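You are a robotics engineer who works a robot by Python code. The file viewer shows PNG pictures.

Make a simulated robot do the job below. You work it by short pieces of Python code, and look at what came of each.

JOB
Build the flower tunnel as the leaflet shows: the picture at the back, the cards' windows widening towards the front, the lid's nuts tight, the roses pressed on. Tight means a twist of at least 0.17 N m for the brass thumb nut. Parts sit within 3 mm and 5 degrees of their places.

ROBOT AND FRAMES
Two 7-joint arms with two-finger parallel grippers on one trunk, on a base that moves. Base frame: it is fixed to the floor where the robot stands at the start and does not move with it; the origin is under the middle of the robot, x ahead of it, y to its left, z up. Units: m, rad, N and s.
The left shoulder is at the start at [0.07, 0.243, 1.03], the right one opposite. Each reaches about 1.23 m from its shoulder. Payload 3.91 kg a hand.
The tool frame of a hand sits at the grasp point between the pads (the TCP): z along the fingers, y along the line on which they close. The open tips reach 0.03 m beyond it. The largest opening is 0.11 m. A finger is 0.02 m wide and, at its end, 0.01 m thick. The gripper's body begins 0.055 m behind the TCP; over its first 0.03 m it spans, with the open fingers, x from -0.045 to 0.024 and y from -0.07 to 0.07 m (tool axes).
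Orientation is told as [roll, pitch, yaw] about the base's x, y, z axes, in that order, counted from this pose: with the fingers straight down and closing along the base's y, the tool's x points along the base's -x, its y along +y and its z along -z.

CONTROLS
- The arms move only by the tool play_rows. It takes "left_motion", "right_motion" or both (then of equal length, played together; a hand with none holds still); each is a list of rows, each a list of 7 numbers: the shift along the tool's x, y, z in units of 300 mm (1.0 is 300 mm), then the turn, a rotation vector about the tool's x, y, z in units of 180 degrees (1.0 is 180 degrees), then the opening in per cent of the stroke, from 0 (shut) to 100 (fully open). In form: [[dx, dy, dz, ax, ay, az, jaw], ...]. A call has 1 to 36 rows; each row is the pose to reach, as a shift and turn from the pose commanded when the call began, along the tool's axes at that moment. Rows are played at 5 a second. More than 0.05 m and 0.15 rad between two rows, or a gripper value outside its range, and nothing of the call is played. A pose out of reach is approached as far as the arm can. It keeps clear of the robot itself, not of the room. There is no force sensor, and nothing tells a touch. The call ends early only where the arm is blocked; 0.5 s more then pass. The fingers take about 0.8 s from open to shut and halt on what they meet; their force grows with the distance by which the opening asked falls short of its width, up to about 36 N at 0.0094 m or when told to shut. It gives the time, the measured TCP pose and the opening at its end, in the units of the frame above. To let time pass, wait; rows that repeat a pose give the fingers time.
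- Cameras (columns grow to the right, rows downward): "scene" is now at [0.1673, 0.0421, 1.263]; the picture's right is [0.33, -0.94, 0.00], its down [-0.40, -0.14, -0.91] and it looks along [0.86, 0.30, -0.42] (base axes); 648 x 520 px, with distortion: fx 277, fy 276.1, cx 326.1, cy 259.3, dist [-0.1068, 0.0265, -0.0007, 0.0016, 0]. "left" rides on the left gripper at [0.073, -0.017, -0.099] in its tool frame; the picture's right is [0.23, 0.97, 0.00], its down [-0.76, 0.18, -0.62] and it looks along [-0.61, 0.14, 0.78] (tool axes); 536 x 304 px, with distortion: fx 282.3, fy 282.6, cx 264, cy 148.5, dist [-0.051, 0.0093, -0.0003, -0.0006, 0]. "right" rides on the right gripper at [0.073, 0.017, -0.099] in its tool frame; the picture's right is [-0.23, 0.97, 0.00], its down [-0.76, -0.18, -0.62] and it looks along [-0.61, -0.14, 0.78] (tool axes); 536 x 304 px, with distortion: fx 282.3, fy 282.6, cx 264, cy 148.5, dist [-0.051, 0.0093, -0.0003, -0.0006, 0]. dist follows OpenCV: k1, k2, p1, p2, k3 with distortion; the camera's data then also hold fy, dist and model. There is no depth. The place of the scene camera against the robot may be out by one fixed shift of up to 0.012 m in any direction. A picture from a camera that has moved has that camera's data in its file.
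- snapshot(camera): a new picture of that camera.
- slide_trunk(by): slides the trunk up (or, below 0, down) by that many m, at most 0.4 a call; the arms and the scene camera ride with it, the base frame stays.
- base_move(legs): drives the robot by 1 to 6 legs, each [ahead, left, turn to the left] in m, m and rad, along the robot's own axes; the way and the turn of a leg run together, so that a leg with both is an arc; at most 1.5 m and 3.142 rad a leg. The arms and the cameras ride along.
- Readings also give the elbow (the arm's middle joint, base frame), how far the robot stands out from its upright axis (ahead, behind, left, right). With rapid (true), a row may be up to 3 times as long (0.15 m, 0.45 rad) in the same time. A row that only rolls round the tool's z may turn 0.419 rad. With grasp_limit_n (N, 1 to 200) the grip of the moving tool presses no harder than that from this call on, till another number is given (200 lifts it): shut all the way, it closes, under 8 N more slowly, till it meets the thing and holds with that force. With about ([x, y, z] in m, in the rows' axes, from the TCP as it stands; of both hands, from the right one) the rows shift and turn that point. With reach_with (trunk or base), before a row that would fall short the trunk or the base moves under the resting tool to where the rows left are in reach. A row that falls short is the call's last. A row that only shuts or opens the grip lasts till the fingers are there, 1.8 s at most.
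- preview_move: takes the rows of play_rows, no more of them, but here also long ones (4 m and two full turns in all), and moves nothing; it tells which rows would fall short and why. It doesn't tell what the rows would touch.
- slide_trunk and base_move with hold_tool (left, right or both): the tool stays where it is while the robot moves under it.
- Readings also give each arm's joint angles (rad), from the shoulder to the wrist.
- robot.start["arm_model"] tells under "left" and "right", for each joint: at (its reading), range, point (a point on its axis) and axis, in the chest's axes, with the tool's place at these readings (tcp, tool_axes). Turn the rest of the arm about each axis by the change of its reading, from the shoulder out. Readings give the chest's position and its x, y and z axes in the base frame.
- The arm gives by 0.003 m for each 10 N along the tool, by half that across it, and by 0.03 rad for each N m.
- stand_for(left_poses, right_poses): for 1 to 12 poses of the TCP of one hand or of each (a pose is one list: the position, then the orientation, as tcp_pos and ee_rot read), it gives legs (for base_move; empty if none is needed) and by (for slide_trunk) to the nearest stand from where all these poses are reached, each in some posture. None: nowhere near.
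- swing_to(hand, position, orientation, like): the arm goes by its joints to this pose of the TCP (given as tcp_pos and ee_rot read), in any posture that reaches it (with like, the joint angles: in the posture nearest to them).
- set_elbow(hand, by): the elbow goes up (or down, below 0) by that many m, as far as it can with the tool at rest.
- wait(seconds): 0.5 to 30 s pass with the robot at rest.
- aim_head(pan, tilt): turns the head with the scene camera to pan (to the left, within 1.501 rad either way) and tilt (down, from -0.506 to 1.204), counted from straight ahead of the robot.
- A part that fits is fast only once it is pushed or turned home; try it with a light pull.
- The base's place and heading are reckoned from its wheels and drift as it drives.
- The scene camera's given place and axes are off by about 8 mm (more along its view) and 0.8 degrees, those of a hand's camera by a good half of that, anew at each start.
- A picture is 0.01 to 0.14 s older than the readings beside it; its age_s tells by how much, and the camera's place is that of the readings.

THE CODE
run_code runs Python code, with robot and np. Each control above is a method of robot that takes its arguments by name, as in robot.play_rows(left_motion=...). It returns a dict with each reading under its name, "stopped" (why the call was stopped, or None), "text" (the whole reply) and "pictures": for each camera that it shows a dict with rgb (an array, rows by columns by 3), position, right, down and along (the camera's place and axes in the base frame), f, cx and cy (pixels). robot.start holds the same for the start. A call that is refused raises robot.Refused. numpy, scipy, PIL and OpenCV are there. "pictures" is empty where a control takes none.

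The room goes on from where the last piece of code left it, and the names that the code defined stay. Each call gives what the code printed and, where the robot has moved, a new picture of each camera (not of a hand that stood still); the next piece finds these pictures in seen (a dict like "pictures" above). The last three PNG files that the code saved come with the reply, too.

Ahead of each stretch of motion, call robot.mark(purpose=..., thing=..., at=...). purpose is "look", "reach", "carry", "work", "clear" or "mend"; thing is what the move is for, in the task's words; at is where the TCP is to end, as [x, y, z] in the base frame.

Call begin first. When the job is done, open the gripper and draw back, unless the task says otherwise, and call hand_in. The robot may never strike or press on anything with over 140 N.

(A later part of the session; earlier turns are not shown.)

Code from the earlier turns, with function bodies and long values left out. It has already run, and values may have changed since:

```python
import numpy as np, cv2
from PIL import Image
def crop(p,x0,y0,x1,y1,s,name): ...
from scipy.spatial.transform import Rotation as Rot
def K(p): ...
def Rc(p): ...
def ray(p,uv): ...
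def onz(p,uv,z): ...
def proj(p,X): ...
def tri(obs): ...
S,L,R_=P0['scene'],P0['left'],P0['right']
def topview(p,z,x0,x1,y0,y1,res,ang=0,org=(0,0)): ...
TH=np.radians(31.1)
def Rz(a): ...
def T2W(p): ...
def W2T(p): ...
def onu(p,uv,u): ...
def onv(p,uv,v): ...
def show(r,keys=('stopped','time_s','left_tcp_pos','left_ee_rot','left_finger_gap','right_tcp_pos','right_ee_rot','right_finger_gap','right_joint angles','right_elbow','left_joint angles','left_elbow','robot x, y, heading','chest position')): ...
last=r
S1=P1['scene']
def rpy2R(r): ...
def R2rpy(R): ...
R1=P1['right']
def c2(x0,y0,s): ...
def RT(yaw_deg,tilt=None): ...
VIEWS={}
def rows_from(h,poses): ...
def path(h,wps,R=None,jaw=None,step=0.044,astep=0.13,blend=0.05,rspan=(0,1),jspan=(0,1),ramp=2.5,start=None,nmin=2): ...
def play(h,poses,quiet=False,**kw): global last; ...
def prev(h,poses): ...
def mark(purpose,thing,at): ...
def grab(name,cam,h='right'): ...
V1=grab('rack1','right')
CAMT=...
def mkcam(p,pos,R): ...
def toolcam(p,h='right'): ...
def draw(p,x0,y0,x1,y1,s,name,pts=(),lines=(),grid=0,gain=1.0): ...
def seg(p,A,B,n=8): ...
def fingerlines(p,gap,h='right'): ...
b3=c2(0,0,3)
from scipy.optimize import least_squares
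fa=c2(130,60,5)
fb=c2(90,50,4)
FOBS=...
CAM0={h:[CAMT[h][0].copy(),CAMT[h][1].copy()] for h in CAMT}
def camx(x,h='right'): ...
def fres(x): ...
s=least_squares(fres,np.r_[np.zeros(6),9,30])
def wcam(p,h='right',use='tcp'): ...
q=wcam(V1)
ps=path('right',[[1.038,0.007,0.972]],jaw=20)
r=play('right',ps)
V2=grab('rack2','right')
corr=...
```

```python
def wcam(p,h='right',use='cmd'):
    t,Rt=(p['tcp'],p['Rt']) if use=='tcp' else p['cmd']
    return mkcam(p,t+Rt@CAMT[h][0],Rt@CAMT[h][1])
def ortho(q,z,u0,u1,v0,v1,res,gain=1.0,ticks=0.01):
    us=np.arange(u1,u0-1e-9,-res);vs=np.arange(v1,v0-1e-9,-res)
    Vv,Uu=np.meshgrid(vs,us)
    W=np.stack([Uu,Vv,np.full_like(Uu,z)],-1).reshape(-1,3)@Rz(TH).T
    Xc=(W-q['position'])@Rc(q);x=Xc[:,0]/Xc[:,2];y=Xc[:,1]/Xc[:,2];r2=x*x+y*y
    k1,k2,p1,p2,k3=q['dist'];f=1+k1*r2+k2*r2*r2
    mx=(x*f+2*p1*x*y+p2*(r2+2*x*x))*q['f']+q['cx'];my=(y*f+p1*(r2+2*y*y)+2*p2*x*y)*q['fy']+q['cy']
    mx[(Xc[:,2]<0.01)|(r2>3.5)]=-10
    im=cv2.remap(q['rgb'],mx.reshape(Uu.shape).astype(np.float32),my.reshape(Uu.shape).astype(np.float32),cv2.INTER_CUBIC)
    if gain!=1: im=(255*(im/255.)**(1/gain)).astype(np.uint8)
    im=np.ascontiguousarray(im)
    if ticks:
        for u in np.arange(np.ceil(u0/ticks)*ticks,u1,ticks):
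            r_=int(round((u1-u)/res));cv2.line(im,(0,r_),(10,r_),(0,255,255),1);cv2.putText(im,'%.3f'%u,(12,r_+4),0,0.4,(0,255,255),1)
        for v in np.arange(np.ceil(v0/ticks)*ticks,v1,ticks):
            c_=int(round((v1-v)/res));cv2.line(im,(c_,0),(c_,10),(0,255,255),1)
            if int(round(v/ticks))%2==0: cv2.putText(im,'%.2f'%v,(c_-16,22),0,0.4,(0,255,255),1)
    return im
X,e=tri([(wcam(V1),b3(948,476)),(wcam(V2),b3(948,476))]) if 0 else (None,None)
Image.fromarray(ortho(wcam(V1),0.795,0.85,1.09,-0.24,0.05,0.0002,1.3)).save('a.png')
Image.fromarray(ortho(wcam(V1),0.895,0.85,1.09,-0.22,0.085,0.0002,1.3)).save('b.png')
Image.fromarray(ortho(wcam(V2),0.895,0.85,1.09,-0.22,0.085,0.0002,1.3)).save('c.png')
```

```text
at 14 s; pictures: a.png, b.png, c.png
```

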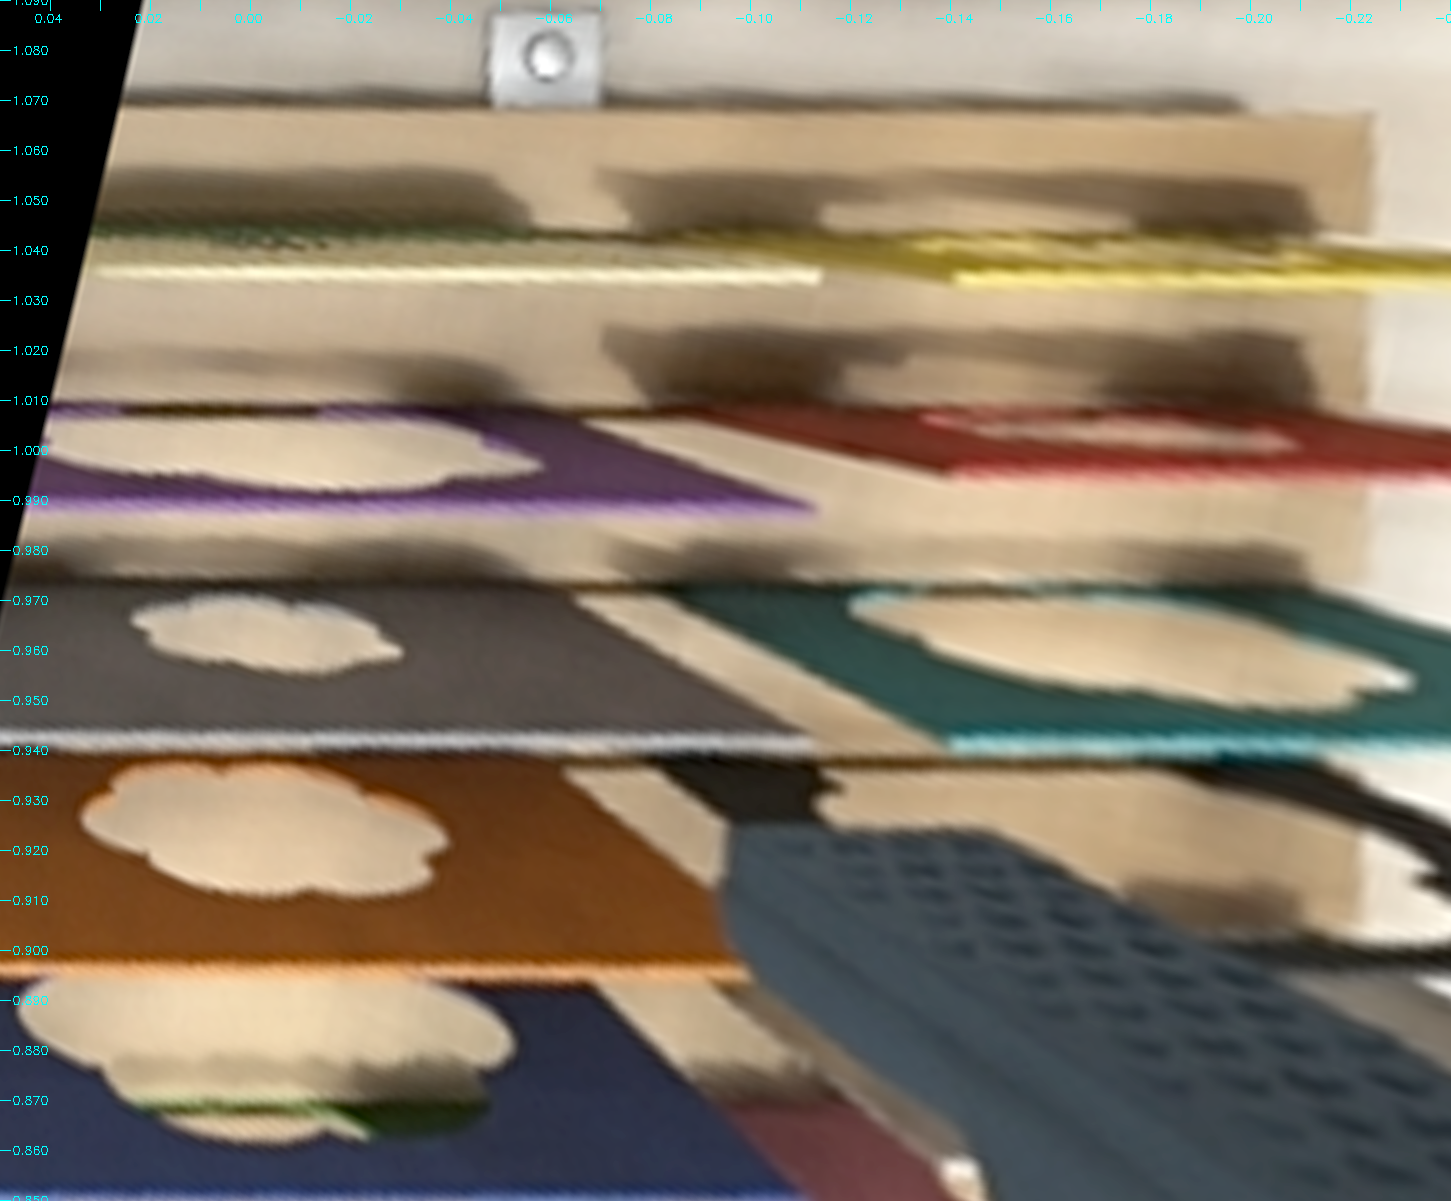

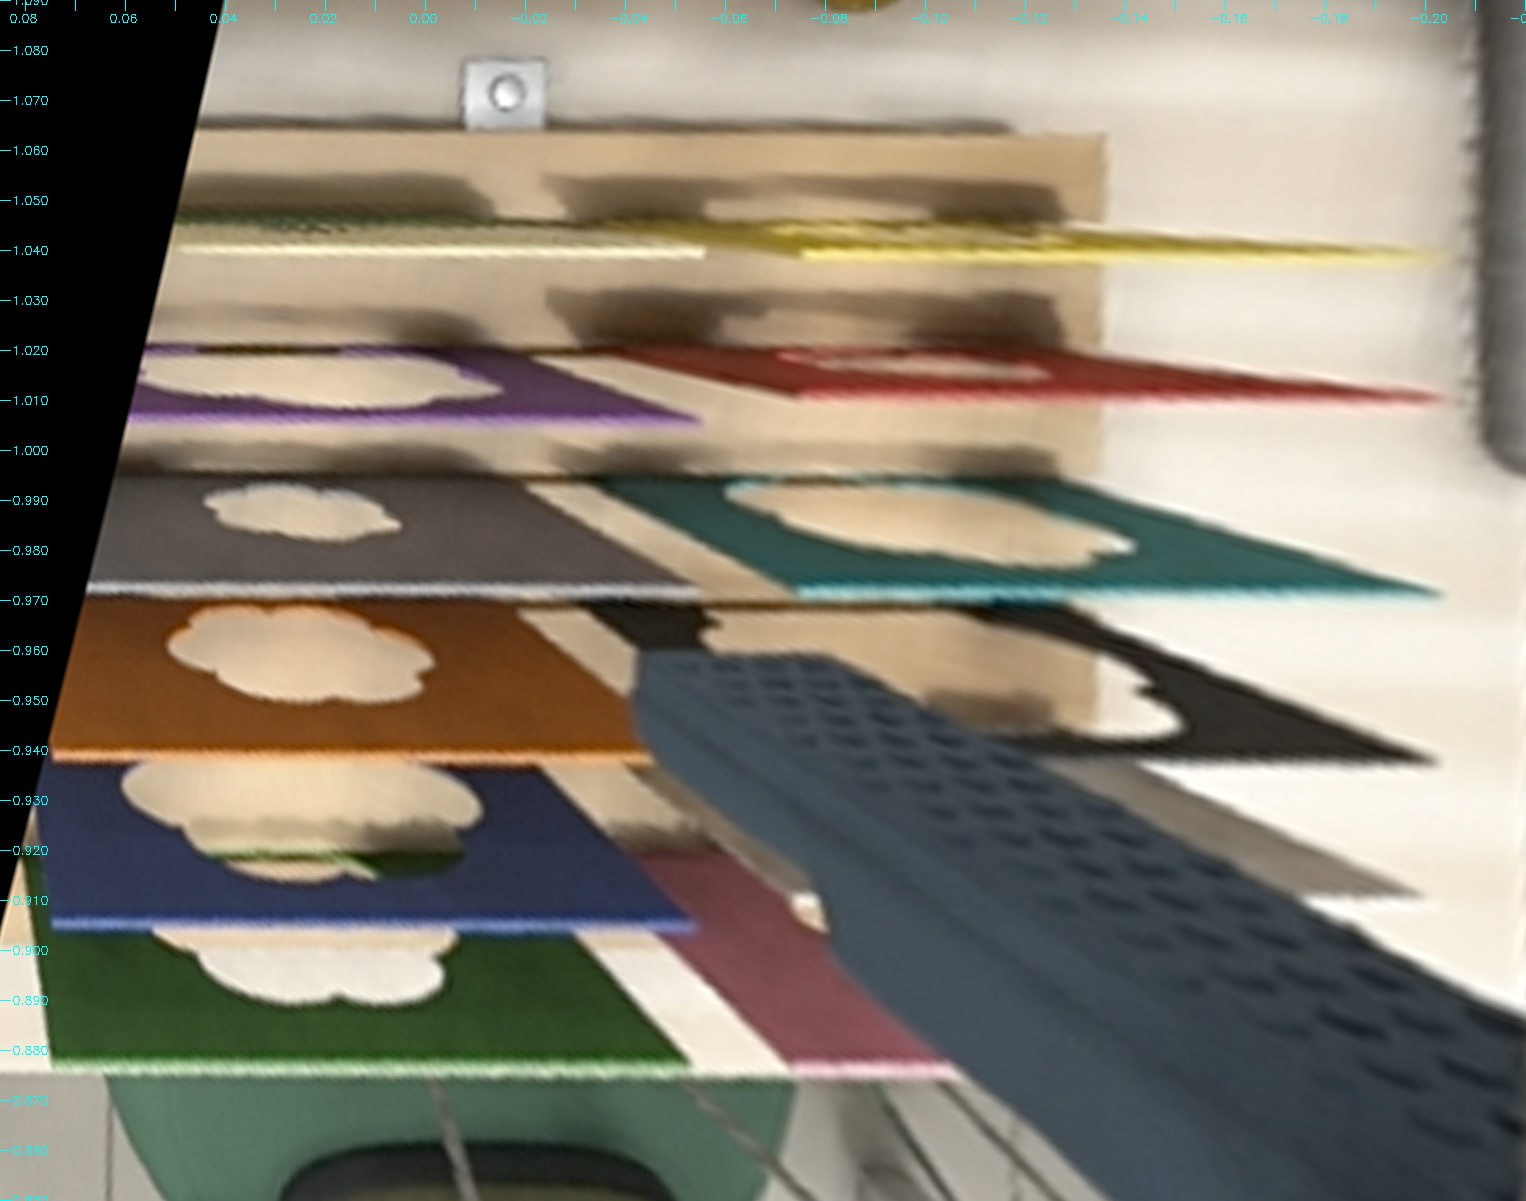

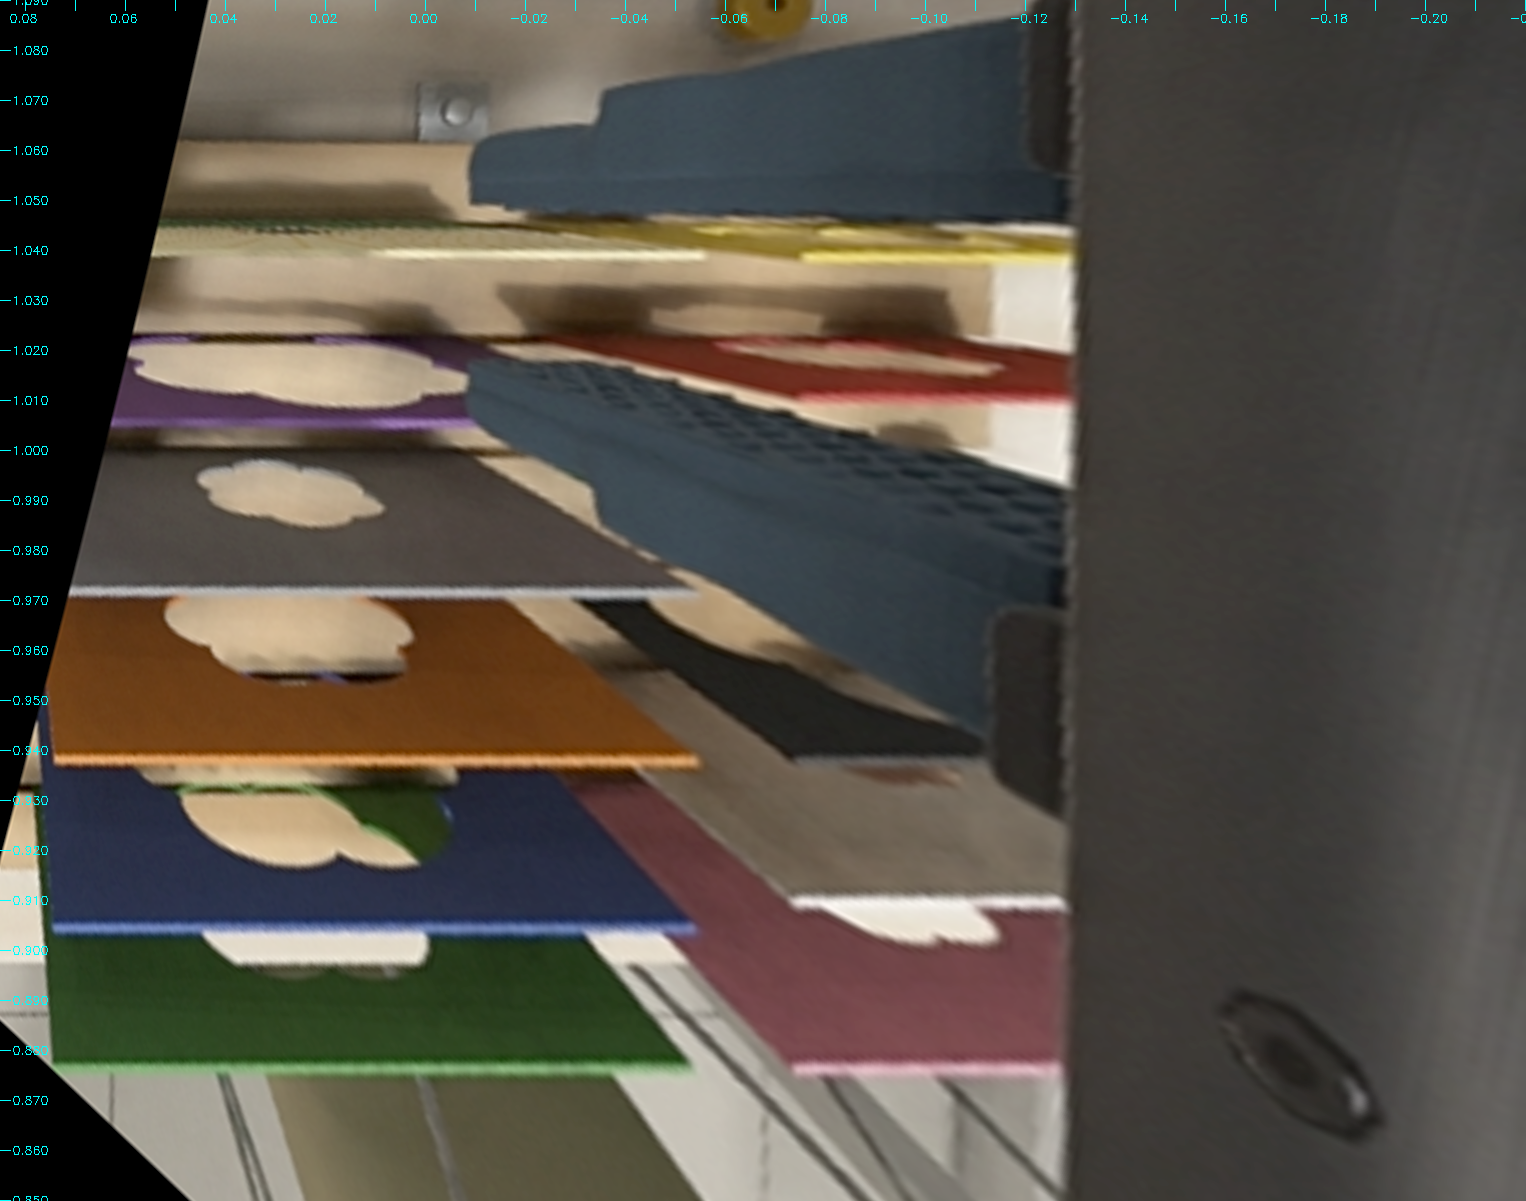

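```python
RRACK=RT(-90.25)
mark('reach','picture card',[1.0415,0.009,0.910])
ps=path('right',[[1.0412,0.009,0.935],[1.0415,0.009,0.910]],R=RRACK,jaw=16,step=0.025)
ps+=[(ps[-1][0],ps[-1][1],0.)]
r=play('right',ps,grasp_limit_n=15)
V3=grab('grip1','right');draw(V3,0,0,536,304,3,'a.png',lines=fingerlines(V3,r['right_finger_gap']),gain=1.3)
```

```text
t=15.8 n=5 stop=None cmd=[1.0415 0.009  0.91  ] err(mm)=[-1.9 -3.8  2.1] rot(mrad)=[-2.   4.  -1.6] gap=0.0005 elbow=[ 1.03 -0.49  1.22] q=[1.749, -0.031, -1.792, 1.635, -1.408, 1.333, 0.07] chestz=1.1314
at 16 s; pictures: scene, right, a.png
```

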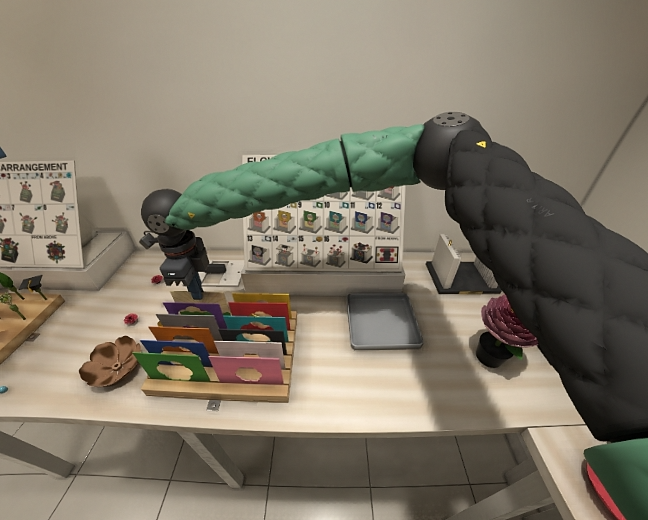

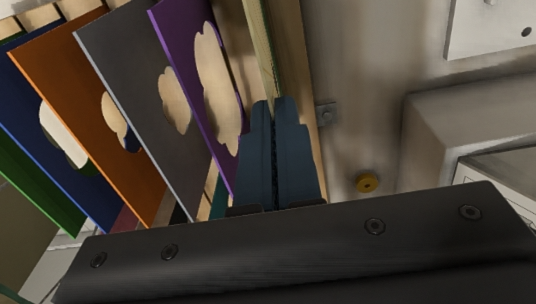

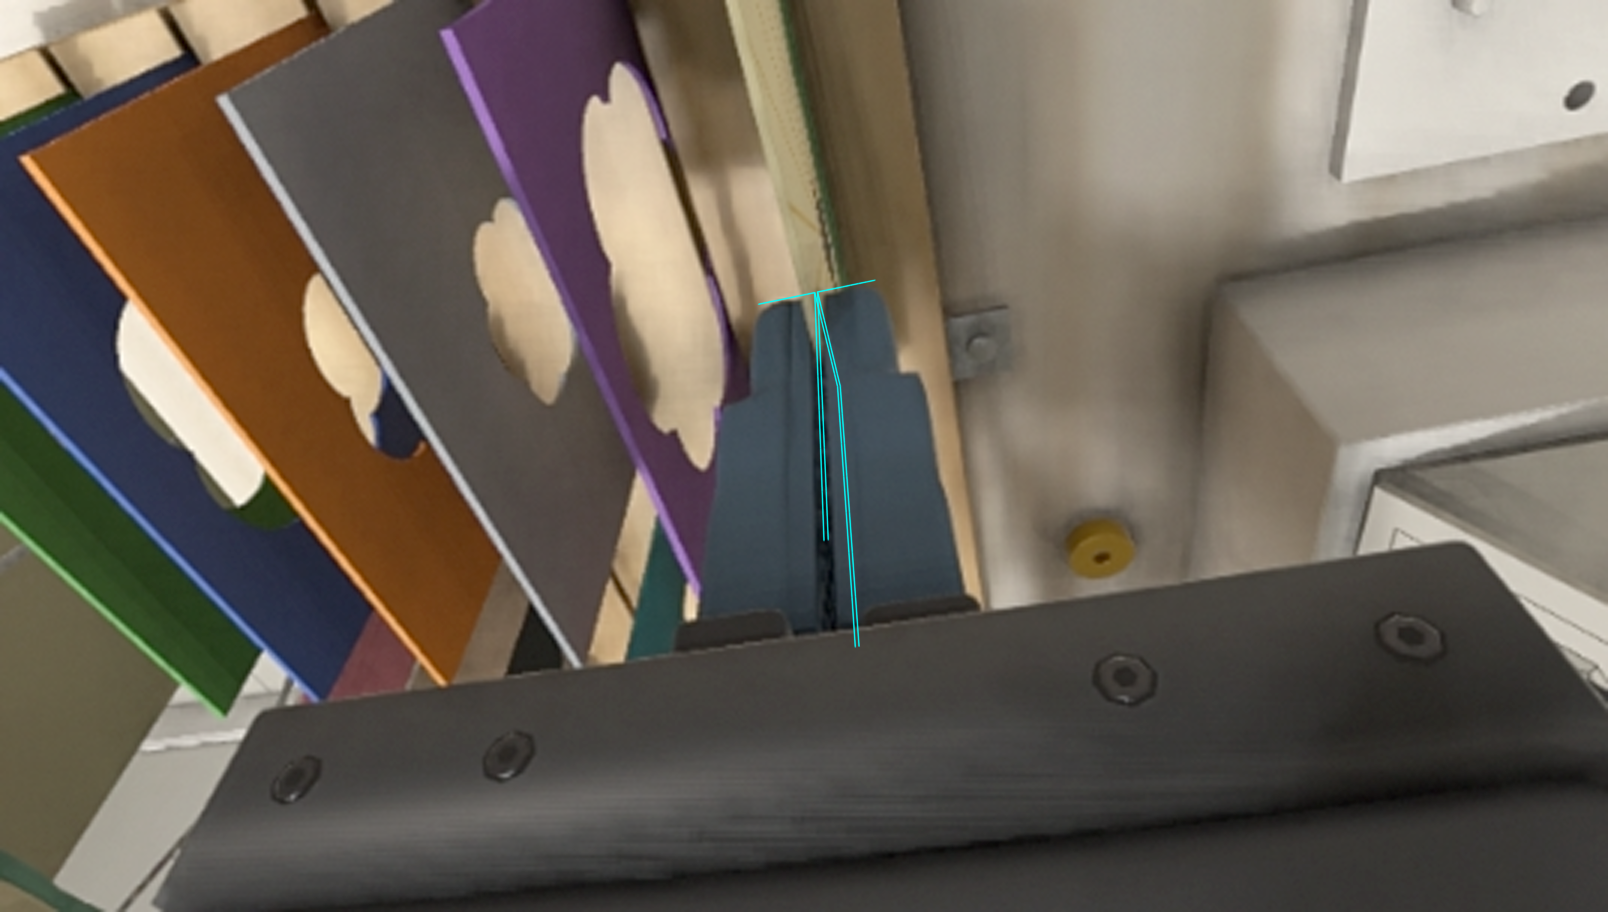

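```python
OBS={}  # name -> list of (viewname, uv)
for n,(u,v) in corr.items(): OBS[n]=[('rack1',u),('rack2',v)]
for n,uv in {'purpL':(445,32),'dgreyL':(221,97),'orangeL':(22,159),'greenR':(226,716),'lidc':(1343,183),'lidhole':(1579,95),'screw':(980,344),'nut2':(1101,557),'standT':(1338,443)}.items(): OBS.setdefault(n,[]).append(('grip1',b3(*uv)))
OBS['nut2'].append(('rack2',b3(1067,452)));OBS['standT']+=[('rack2',b3(1250,310)),('rack1',b3(1146,226))]
OBS['orangeR']=[('rack2',b3(521,506))];OBS['purpR']=[('rack1',b3(766,338))];OBS['yelR']=[('rack1',b3(914,596))];OBS['redL']=[('rack1',b3(793,378)),('rack2',b3(785,515))];OBS['redR']=[('rack1',b3(853,604))];OBS['tealL']=[('rack1',b3(694,401))];OBS['tealR']=[('rack1',b3(772,615))]
FOBS=[f for f in FOBS if not (f[1]==1 and f[2]==-1)]
FOBS+=[(0.0219,-1,1,b3(752,308)),(0.0219,1,1,b3(882,283)),(0.0219,-1,-1,b3(783,393))]
tops=[n for n in OBS if n[-1] in 'LR']
def ba(views,names,extra=None,verbose=True):
    X0=[]
    for n in names:
        o=[(wcam(VIEWS[v]),uv) for v,uv in OBS[n]]
        X0.append(tri(o)[0] if len(o)>1 else onz(*o[0],0.895))
    nv=len(views)
    def unpack(x): return x[:8],x[8:8+6*nv].reshape(nv,6),x[8+6*nv:-2].reshape(-1,3),x[-2:]
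    def res(x):
        c,dv,X,e=unpack(x);t,Rm=camx(c);r=[fres(c)]
        cams={}
        for i,v in enumerate(views):
            p=VIEWS[v];Rt=Rot.from_rotvec(dv[i,3:]*1e-3).as_matrix()@p['cmd'][1];cams[v]=mkcam(p,p['cmd'][0]+dv[i,:3]*1e-3+Rt@t,Rt@Rm)
        r+=[dv[:,:3].ravel()/0.4,dv[:,3:].ravel()/1.5]
        Xd=dict(zip(names,X))
        for n in names:
            for v,uv in OBS[n]: r.append((proj(cams[v],Xd[n])[0]-uv)/0.4)
            if n in tops: r.append([(Xd[n][2]-e[0])/0.0002])
            if n in tops and n[-1]=='L' and n[:-1]+'R' in Xd: r.append([(np.linalg.norm(Xd[n]-Xd[n[:-1]+'R'])-e[1])/0.0002])
        if extra: r.append(extra(Xd,e))
        return np.concatenate(r)
    s=least_squares(res,np.r_[5,-4,0,0,0,0,9,30,np.zeros(6*nv),np.ravel(X0),0.895,0.13],x_scale='jac')
    c,dv,X,e=unpack(s.x);cov=np.linalg.pinv(s.jac.T@s.jac)
    if verbose:
        print('cam',c,'sd',np.sqrt(np.diag(cov))[:8],'cost',s.cost,len(s.fun));print(dv);print(e)
        for n,x in zip(names,X): print(n,W2T(x))
    return c,dv,dict(zip(names,X)),e
c,dv,XP,e=ba(['rack1','rack2','grip1'],list(OBS))
```

```text
cam [ 5.526  -3.3802 -0.3792  8.3842  0.3598 -0.926   9.2376 30.0449] sd [0.4492 0.505  1.029  2.7703 2.6912 2.9839 0.151  0.9496] cost 34.69641364678031 162
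[[-0.0286  0.129   0.1201  0.9063  0.2679  0.9896]
 [-0.0384  0.0209 -0.3208  0.8416 -0.1793  0.4225]
 [ 0.067  -0.1499  0.2008 -2.2605  0.4302 -1.4005]]
[0.8935 0.1296]
greenL [0.8747 0.0743 0.8935]
greenR [ 0.8746 -0.0551  0.8933]
blueL [0.9027 0.0739 0.8936]
blueR [ 0.9023 -0.0558  0.8936]
orangeL [0.9367 0.0739 0.8936]
dgreyR [ 0.9706 -0.0556  0.8935]
picR [ 1.0386 -0.0561  0.8935]
yelL [ 1.0386 -0.0777  0.8935]
pinkL [ 0.8741 -0.0762  0.8935]
lidc [ 1.1826 -0.0324  0.7815]
lidhole [ 1.2435 -0.0212  0.7801]
screw [ 1.0778 -0.0673  0.7749]
leafc [ 1.1628 -0.0758  0.8533]
purpL [1.0047 0.0737 0.8935]
dgreyL [0.9709 0.074  0.8935]
nut2 [ 1.1124 -0.1637  0.7871]
standT [ 1.1534 -0.0642  0.8511]
orangeR [ 0.9364 -0.0559  0.8936]
purpR [ 1.0046 -0.0559  0.8936]
yelR [ 1.0379 -0.2073  0.8935]
redL [ 1.0097 -0.0761  0.8935]
redR [ 1.0091 -0.2057  0.8936]
tealL [ 0.9705 -0.0772  0.8936]
tealR [ 0.9695 -0.2068  0.8935]
at 16 s; pictures: none, as the robot has not moved
```

```python
CAMT['right']=list(camx(c));CALX=c.copy()
a=c2(110,250,7)
sp={'picR':a(787,298),'purpL':a(363,368),'purpR':a(755,375),'dgreyL':a(313,450),'dgreyR':a(720,456),'orangeL':a(262,537),'orangeR':a(682,548),'blueL':a(203,633),'blueR':a(645,646),'greenL':a(148,716),'greenR':a(603,738),'yelL':a(848,300),'yelR':a(1245,302),'redL':a(823,366),'redR':a(1233,374),'tealR':a(1220,467),'pinkL':a(680,744),'lidc':a(892,247),'lidhole':a(897,153),'standT':a(917,167)}
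R1['cmd']=[np.array([1.1923,0.3524,1.2463]),rpy2R([0,0,0.547])];VIEWS['R1']=R1
af=c2(415,220,8);b=c2(0,0,9)
fp={'studL':(af(285,155),b(722,605)),'studR':(af(684,162),b(60,772)),'baseFLtop':(af(190,572),b(945,8)),'baseFRtop':(af(692,563),b(185,245)),'baseBL':(af(85,333),b(1258,622)),'wallL_FO':(af(315,300),b(590,228)),'wallL_BO':(af(200,112),b(965,845)),'wallR_BO':(af(603,113),b(305,997))}
def scam(x,S=S1): return mkcam(S,S['position']+x[:3]*1e-3,Rot.from_rotvec(x[3:6]*1e-3).as_matrix()@Rc(S))
qR1=wcam(R1)
def res(x):
    q=scam(x);r=[(proj(q,XP[n])[0]-uv)/0.4 for n,uv in sp.items()]
    r+=[np.array(tri([(q,u),(qR1,v)])[1])/0.001 for u,v in fp.values()]
    return np.r_[np.concatenate(r),x[:3]/10,x[3:]/12]
s=least_squares(res,np.zeros(6));print(s.x,s.cost);SX=s.x;qS=scam(SX)
for n,(u,v) in fp.items():
    X,e=tri([(qS,u),(qR1,v)]);print(n,W2T(X),np.round(e[0],4))
ZT=0.772
for uv in ((555,251.5),(562,262),(568,268),(480,251)): print(uv,W2T(onz(qS,uv,ZT)))
for uv in (b(200,1150),b(700,1030),b(1250,905)): print('wall',W2T(onz(qR1,uv,ZT)))
print('side wall from start',[W2T(onz(S,uv,0.775)) for uv in ((545,270),(571,284),(645,317))])
# arm model
AM=robot.start['arm_model']
def fk(h,q,rd=None):
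    rd=rd or last
    m=AM[h];R=np.eye(3);t=np.zeros(3);P=[];A=[]
    for i in range(7):
        p=R@np.array(m['point'][i])+t;ax=R@np.array(m['axis'][i]);ax/=np.linalg.norm(ax);P.append(p);A.append(ax)
        Ri=Rot.from_rotvec(ax*(q[i]-m['at'][i])).as_matrix();R=Ri@R;t=Ri@(t-p)+p
    C=np.array(rd['chest axes']).T;c0=np.array(rd['chest position'])
    return C@(R@np.array(m['tcp'])+t)+c0,C@R@np.array(m['tool_axes']).T,np.array(P)@C.T+c0,np.array(A)@C.T
def simik(h,q,poses,W=np.ones(7)):
    q=np.array(q,float);out=[]
    for p,Rr,_ in poses:
        for it in range(6):
            t,R,P,A=fk(h,q);J=np.vstack([np.cross(A,t-P).T,A.T]);e=np.r_[p-t,Rot.from_matrix(Rr@R.T).as_rotvec()]
            q=q+W*(np.linalg.pinv(J*W)@e)
        out.append((q.copy(),W2T(fk(h,q)[2][3])))
    return out
ps0=path('right',[[1.04,0.02,1.06]],R=RT(-90),start=(R1['cmd'][0],R1['cmd'][1],100));print(simik('right',[1.726, 0.408, -1.185, 1.545, -1.433, 2.012, -1.946],ps0)[-1])
ps=path('right',[[1.0415,0.009,1.07],[1.12,-0.62,1.07],[1.28,-0.72,1.07],[1.28,-0.72,0.92]])
for q,e in simik('right',last['right_joint angles'],ps)[::3]: print(np.round(q,2),np.round(e,2))
```

```text
[ 6.3092  9.0169 -5.6452  2.5306 -4.9372 -6.7161] 12.473315193947755
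studL [ 1.229  -0.6386  0.9143] 0.0008
studR [ 1.2271 -0.7868  0.9148] 0.0
baseFLtop [ 1.1585 -0.6167  0.7813] 0.0001
baseFRtop [ 1.1589 -0.8086  0.7828] 0.0001
baseBL [ 1.2946 -0.6157  0.7837] 0.0002
wallL_FO [ 1.1672 -0.6317  0.8981] 0.0001
wallL_BO [ 1.2903 -0.6349  0.8936] 0.0006
wallR_BO [ 1.2878 -0.793   0.8971] 0.0007
(555, 251.5) [ 1.3685 -1.1371  0.772 ]
(562, 262) [ 1.3059 -1.1208  0.772 ]
(568, 268) [ 1.2727 -1.12    0.772 ]
(480, 251) [ 1.3689 -0.8411  0.772 ]
wall [ 1.3696 -0.9993  0.772 ]
wall [ 1.368  -0.8288  0.772 ]
wall [ 1.3677 -0.6614  0.772 ]
side wall from start [array([ 0.9115, -1.1181,  0.775 ]), array([ 0.7939, -1.1141,  0.775 ]), array([ 0.5763, -1.1432,  0.775 ])]
(array([ 1.6201, -0.0538, -1.4   ,  1.5589, -1.5226,  1.7371,  0.055 ]), array([ 1.03  , -0.4733,  1.1656]))
[ 1.74 -0.04 -1.79  1.6  -1.4   1.34  0.05] [ 1.03 -0.48  1.22]
[ 1.84 -0.03 -1.69  1.59 -1.3   1.44  0.02] [ 1.01 -0.49  1.27]
[ 1.88  0.17 -1.67  1.74 -1.27  1.48 -0.02] [ 1.01 -0.59  1.3 ]
[ 1.89  0.4  -1.69  1.89 -1.29  1.49 -0.1 ] [ 0.98 -0.71  1.29]
[ 1.9   0.62 -1.71  1.97 -1.31  1.52 -0.24] [ 0.93 -0.82  1.28]
[ 1.9   0.84 -1.73  2.   -1.33  1.56 -0.42] [ 0.87 -0.92  1.26]
[ 1.91  1.01 -1.74  1.95 -1.36  1.61 -0.63] [ 0.8  -0.98  1.23]
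[ 1.88  0.99 -1.76  1.68 -1.39  1.62 -0.88] [ 0.81 -0.97  1.23]
[ 1.79  0.94 -1.79  1.51 -1.44  1.53 -1.01] [ 0.84 -0.95  1.2 ]
[ 1.71  0.94 -1.82  1.51 -1.48  1.44 -1.  ] [ 0.84 -0.95  1.17]
at 16 s; pictures: none, as the robot has not moved
```

```python
mark('carry','picture card',[1.283,-0.713,0.92])
ps=path('right',[[1.0415,0.009,1.075],[1.14,-0.60,1.075]],blend=0.035)
r=play('right',ps)
V4=grab('frame1','right');draw(V4,0,0,536,304,3,'a.png',gain=1.3)
```

```text
t=20.3 n=20 stop=None cmd=[ 1.14  -0.6    1.075] err(mm)=[-1.8 -2.8  3.5] rot(mrad)=[-2.   4.  -1.6] gap=0.0004 elbow=[ 0.8  -0.98  1.24] q=[1.916, 1.002, -1.73, 1.927, -1.356, 1.632, -0.642] chestz=1.1303
at 20 s; pictures: scene, right, a.png
```

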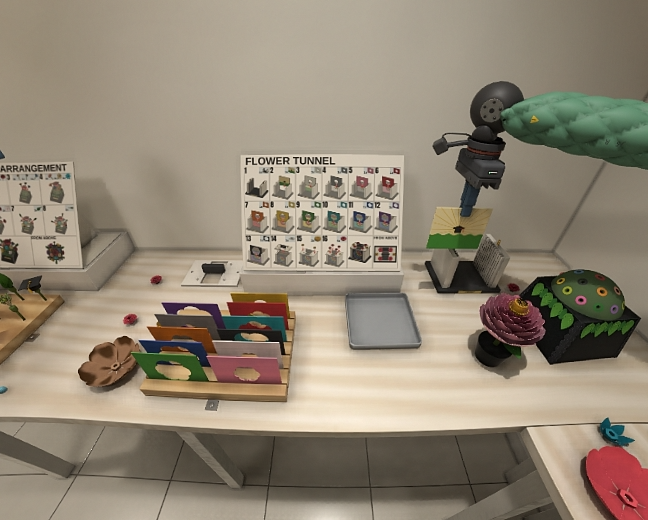

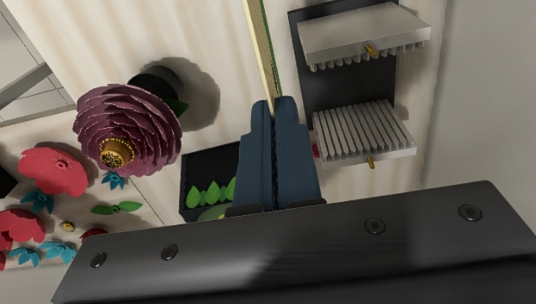

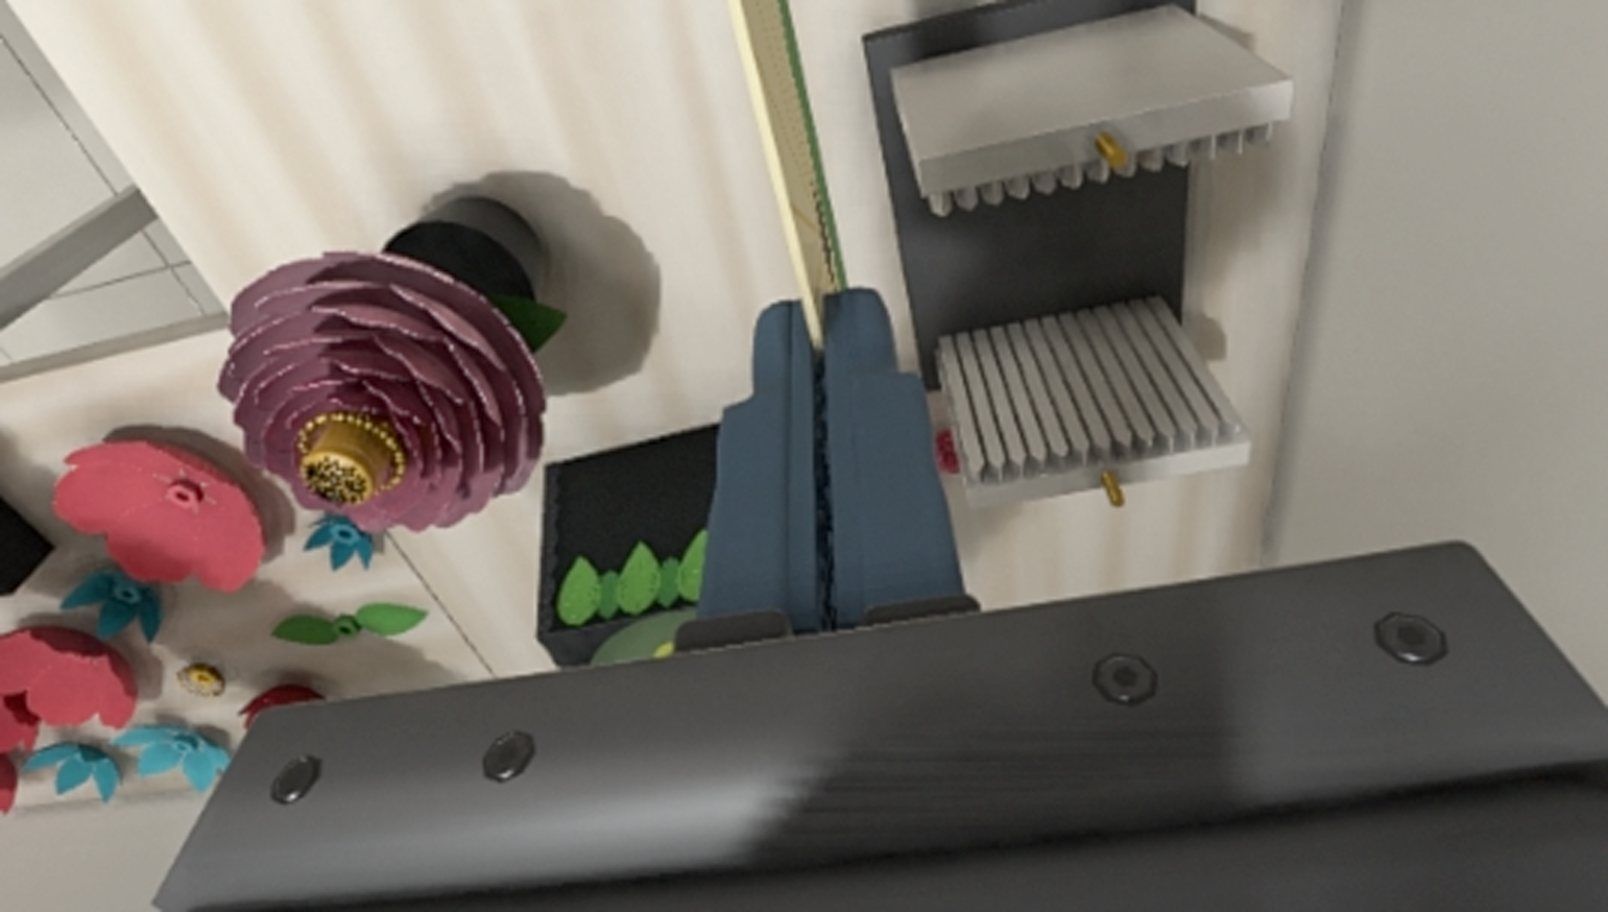

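```python
S4=seen['scene']
draw(V4,280,0,440,80,10,'a.png',gain=1.2)
draw(V4,300,90,430,175,12,'b.png',gain=1.2)
draw(S4,415,185,525,305,10,'c.png',gain=1.1)
```

```text
at 20 s; pictures: a.png, b.png, c.png
```

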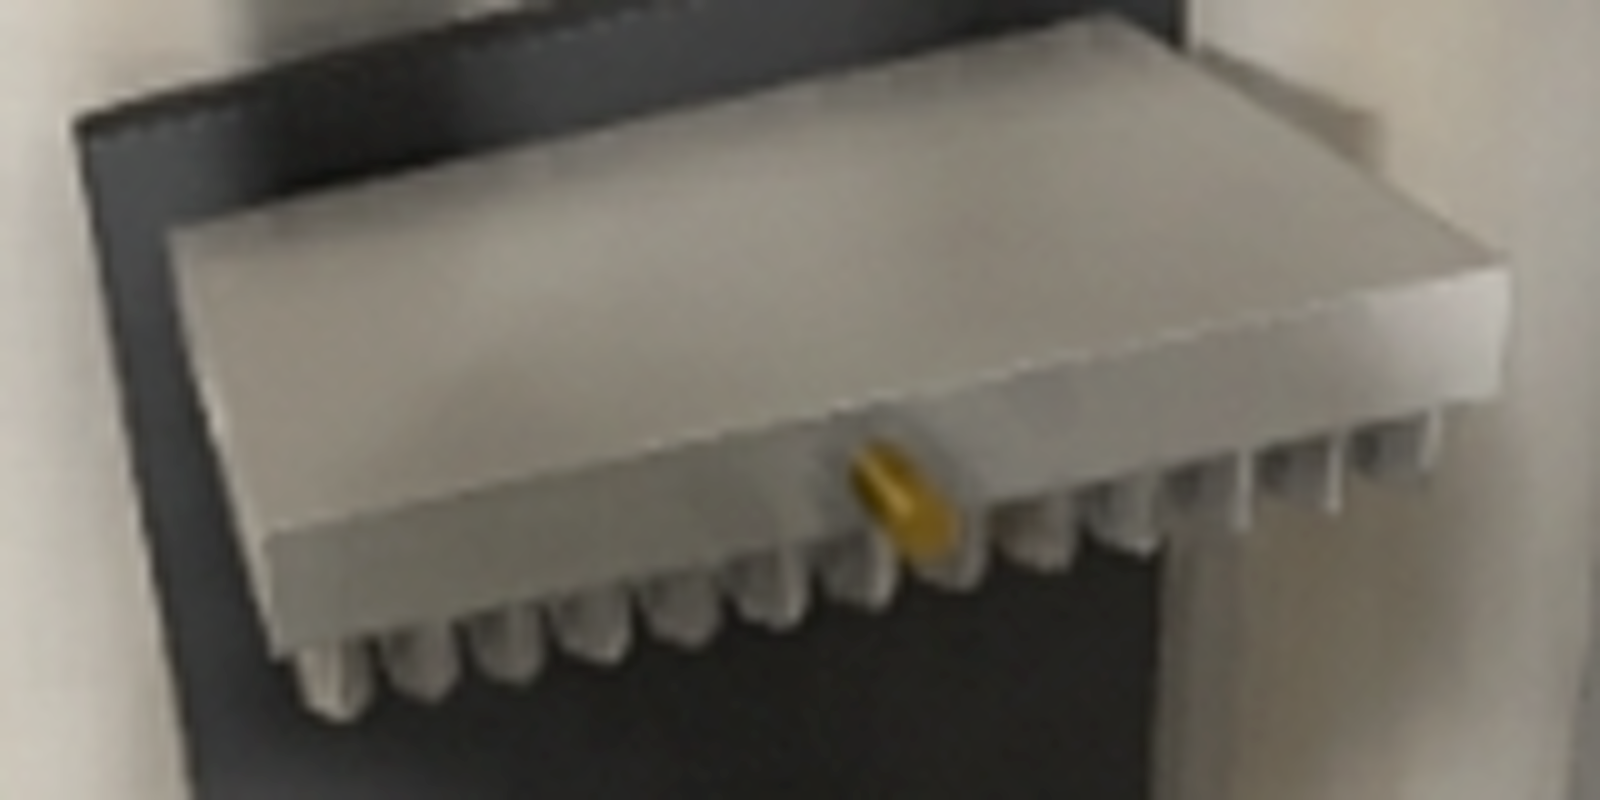

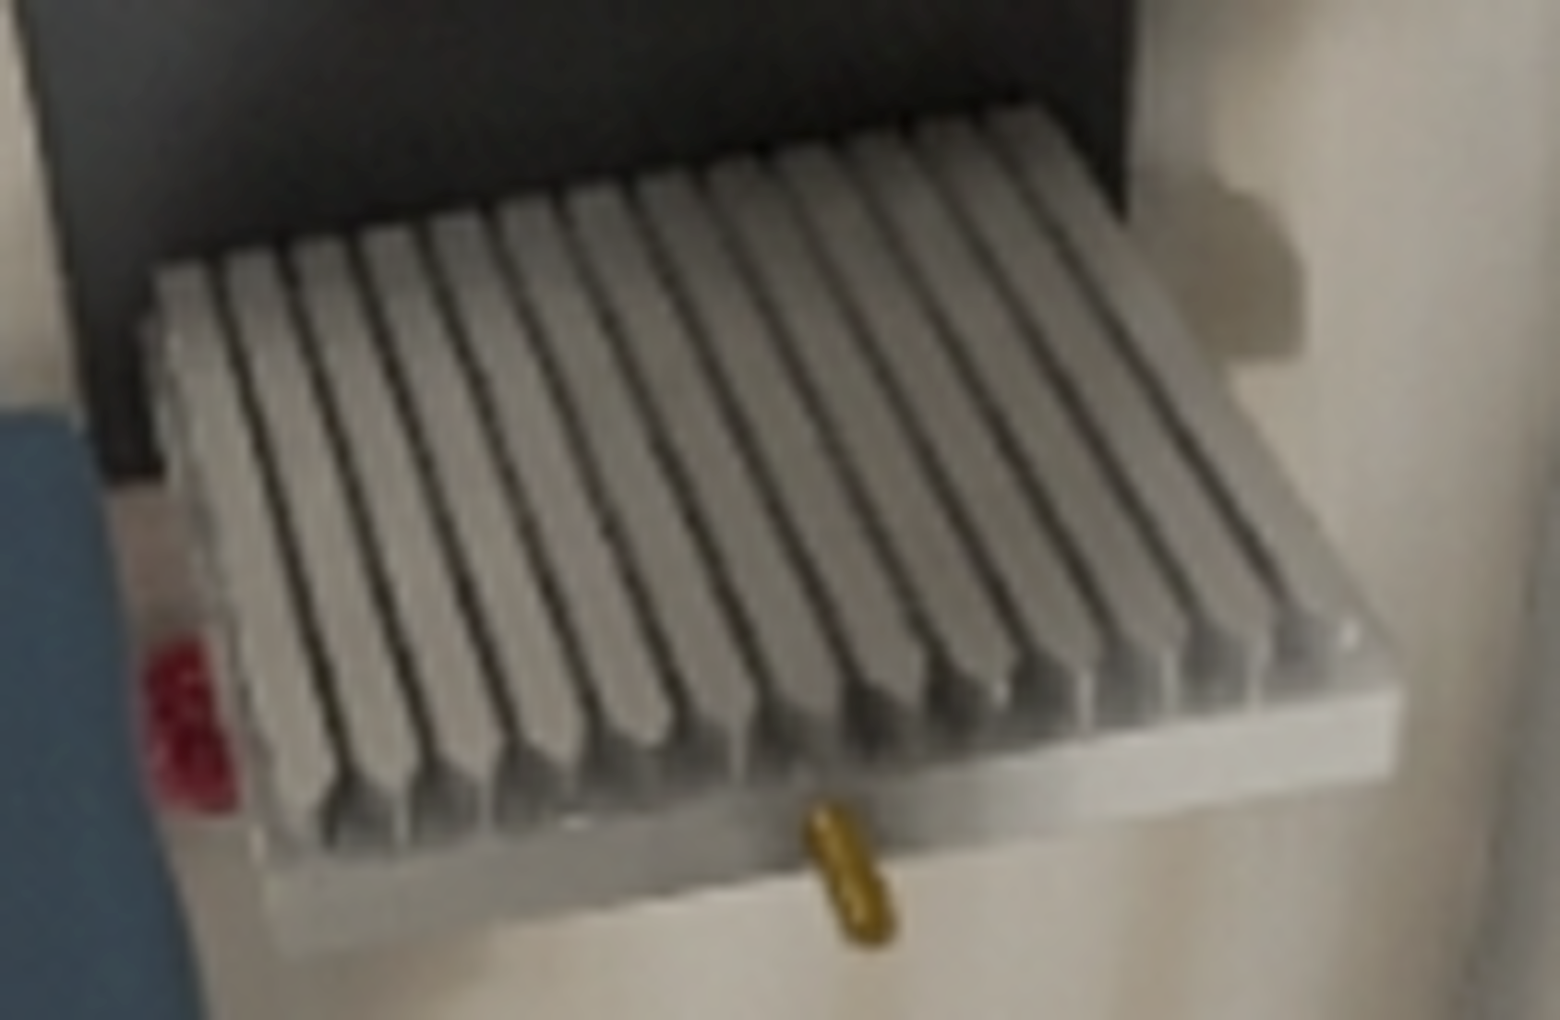

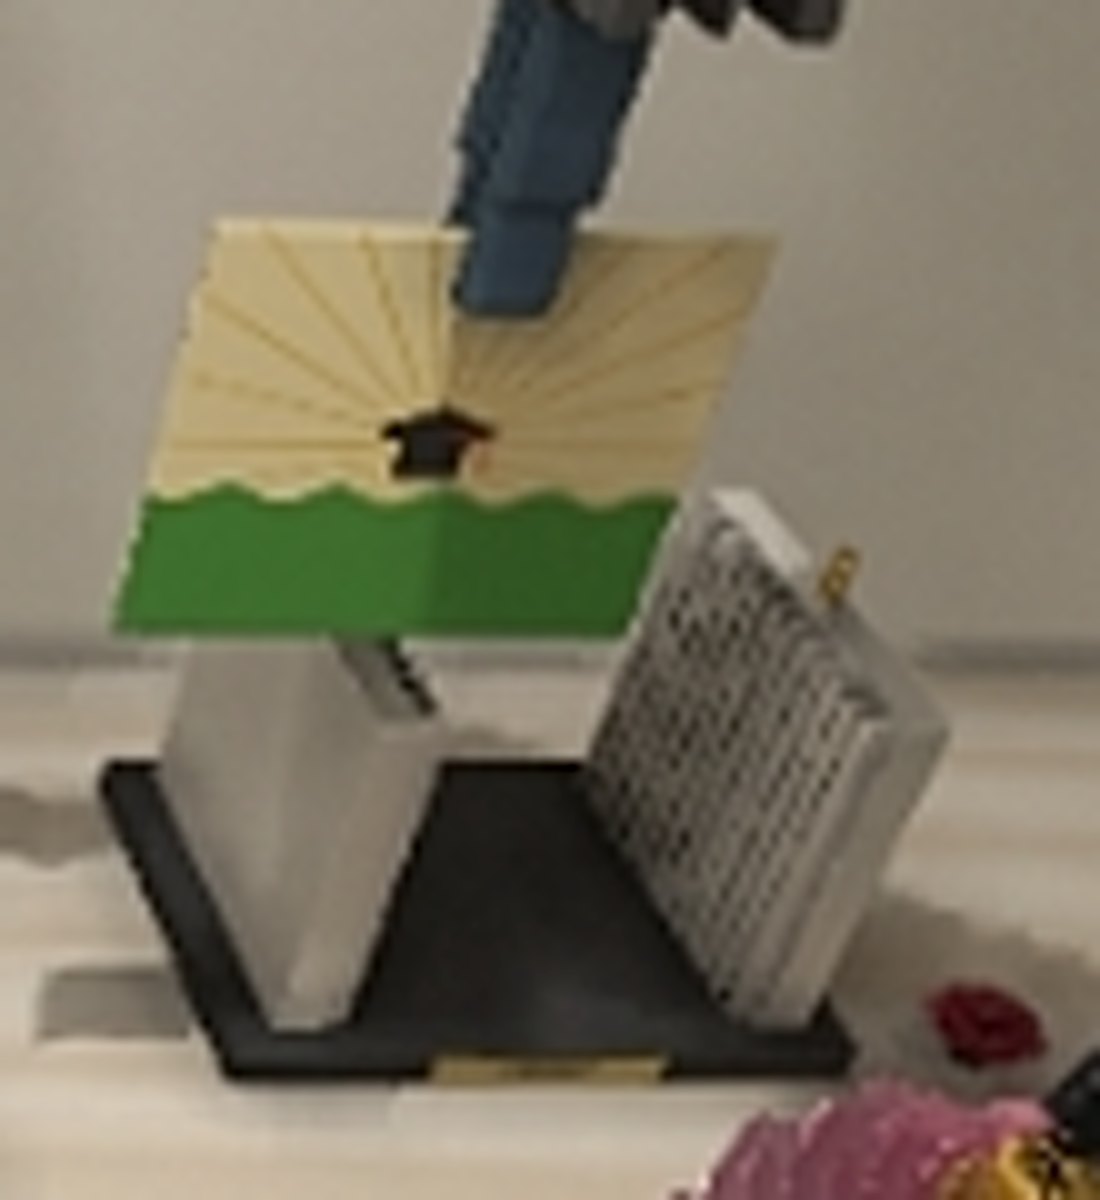

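```python
ia=c2(280,0,10);ib=c2(300,90,12);b=c2(0,0,9)
# frame params (mm): u0,v0,yaw(mrad),D,Wo,Wi,ztop,zbase,Wr,pitch,Ws,zstud,zch,Db,Wb
FN=['u0','v0','yaw','D','Wo','Wi','zt','zb','Wr','pitch','Ws','zs','zch','Db','Wb']
F0=np.array([1228,-713,0,61,80,67,896,782,60,9,74,914,887,68,96.])
def fpt(F,name):
    f=dict(zip(FN,F));k=name.split('_');sv={'L':1,'R':-1}[k[1]]
    if k[0]=='wall': l=[{'F':-1,'B':1}[k[2][0]]*f['D'],sv*f['Wo' if k[2][1]=='O' else 'Wi'],f['zt' if k[2][2]=='t' else 'zb']]
    elif k[0]=='stud': l=[0,sv*f['Ws'],f['zs' if k[2]=='t' else 'zt']]
    elif k[0]=='base': l=[{'F':-1,'B':1}[k[2]]*f['Db'],sv*f['Wb'],f['zb']]
    elif k[0]=='slot': l=[(int(k[2])-5.5)*f['pitch'],sv*f['Wr'],f['zb' if k[3]=='b' else 'zch']]
    return T2W((Rz(f['yaw']*1e-3)@np.array(l)+[f['u0'],f['v0'],0])*1e-3)
FO=[('frame1',n,ia(*uv)) for n,uv in {'base_L_F':(82,138),'wall_L_FOb':(167,232),'wall_L_BOb':(1102,15),'wall_L_FOt':(262,537),'wall_L_BOt':(1510,265),'wall_L_BIt':(1497,397),'wall_L_FIt':(278,655),'stud_L_t':(932,532),'stud_L_b':(878,465)}.items()]
FO+=[('frame1',n,ib(*uv)) for n,uv in {'wall_R_BOt':(1392,772),'wall_R_BIt':(1405,685),'wall_R_FOt':(283,958),'wall_R_FIt':(262,868),'stud_R_t':(872,925),'stud_R_b':(826,815),'base_R_F':(108,487)}.items()]
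FO+=[('frame1','slot_R_%d_b'%i,ib(*uv)) for i,uv in enumerate([(217,258),(285,246),(352,234),(420,222),(488,208),(557,195),(627,182),(697,168),(767,155),(838,141),(908,128),(978,113)])]
FO+=[('frame1','slot_R_%d_t'%i,ib(*uv)) for i,uv in enumerate([(343,765),(425,750),(508,737),(593,722),(678,707),(763,693),(848,678),(933,662),(1020,648),(1107,633),(1195,618),(1283,602)])]
FO+=[('R1',n,b(*uv)) for n,uv in {'wall_L_FOt':(590,228),'wall_L_BOt':(965,845),'wall_L_FOb':(900,78),'wall_L_BOb':(1185,612),'stud_L_t':(722,605),'stud_R_t':(60,772),'wall_R_BOt':(305,997),'wall_R_BIt':(350,990),'base_R_F':(185,245)}.items()]
def ba2(views,names,FO,F0,verbose=True,vs={}):
    X0=[XP[n] for n in names];nv=len(views);nf=len(F0)
    def unpack(x): return x[:8],x[8:8+6*nv].reshape(nv,6),x[8+6*nv:-2-nf].reshape(-1,3),x[-2-nf:-nf],x[-nf:]
    def res(x):
        c,dv,X,e,F=unpack(x);t,Rm=camx(c);r=[fres(c)];cams={}
        for i,v in enumerate(views):
            p=VIEWS[v];Rt=Rot.from_rotvec(dv[i,3:]*1e-3).as_matrix()@p['cmd'][1];cams[v]=mkcam(p,p['cmd'][0]+dv[i,:3]*1e-3+Rt@t,Rt@Rm)
            r+=[dv[i,:3]/vs.get(v,0.5),dv[i,3:]/2.]
        Xd=dict(zip(names,X))
        for n in names:
            for v,uv in OBS[n]: r.append((proj(cams[v],Xd[n])[0]-uv)/0.4)
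            if n in tops: r.append([(Xd[n][2]-e[0])/0.0002])
            if n in tops and n[-1]=='L' and n[:-1]+'R' in Xd: r.append([(np.linalg.norm(Xd[n]-Xd[n[:-1]+'R'])-e[1])/0.0002])
        for v,n,uv in FO: r.append((proj(cams[v],fpt(F,n))[0]-uv)/0.4)
        r.append((F-F0)/30)
        return np.concatenate(r)
    s=least_squares(res,np.r_[CALX,np.zeros(6*nv),np.ravel(X0),0.8935,0.13,F0],x_scale='jac',loss='soft_l1')
    c,dv,X,e,F=unpack(s.x);sd=np.sqrt(np.diag(np.linalg.pinv(s.jac.T@s.jac)))
    if verbose:
        print('cam',c,'sd',sd[:8],'cost',s.cost,len(s.fun));print(dv);print(e)
        print({n:(round(f,2),round(d,2)) for n,f,d in zip(FN,F,sd[-nf:])})
        rr=s.fun[-nf-2*len(FO):-nf].reshape(-1,2)*0.4
        print([(v,n,np.round(x,1)) for (v,n,_),x in zip(FO,rr) if np.abs(x).max()>0.7])
    return c,dv,dict(zip(names,X)),e,F
c,dv,XP2,e,F=ba2(['rack1','rack2','grip1','R1','frame1'],list(OBS),FO,F0)
```

```text
cam [ 5.4556 -3.3686 -0.3187  8.4612  0.0911 -0.6494  9.1651 30.0502] sd [0.486  0.4748 1.0668 2.3999 2.6111 3.0959 0.1896 0.9508] cost 44.38293748879444 287
[[-0.0299  0.1371  0.1037  0.8154  0.3356  0.8016]
 [-0.0545 -0.0208 -0.3327  0.6412 -0.0232  0.2586]
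 [ 0.0853 -0.1143  0.1874 -4.5362  0.4526 -1.1347]
 [-0.1084  0.2148 -0.3402  2.5819  3.2112  1.2572]
 [ 0.1091 -0.2158  0.337  -3.2555  1.2666 -1.5759]]
[0.8937 0.1295]
{'u0': (np.float64(1227.57), np.float64(0.98)), 'v0': (np.float64(-709.37), np.float64(2.07)), 'yaw': (np.float64(-0.23), np.float64(4.01)), 'D': (np.float64(59.99), np.float64(0.5)), 'Wo': (np.float64(80.56), np.float64(0.68)), 'Wi': (np.float64(68.17), np.float64(0.67)), 'zt': (np.float64(897.34), np.float64(2.7)), 'zb': (np.float64(784.39), np.float64(3.56)), 'Wr': (np.float64(61.17), np.float64(0.69)), 'pitch': (np.float64(9.07), np.float64(0.08)), 'Ws': (np.float64(74.14), np.float64(0.71)), 'zs': (np.float64(914.38), np.float64(2.69)), 'zch': (np.float64(889.44), np.float64(2.77)), 'Db': (np.float64(68.91), np.float64(0.67)), 'Wb': (np.float64(94.22), np.float64(0.86))}
[]
at 20 s; pictures: none, as the robot has not moved
```

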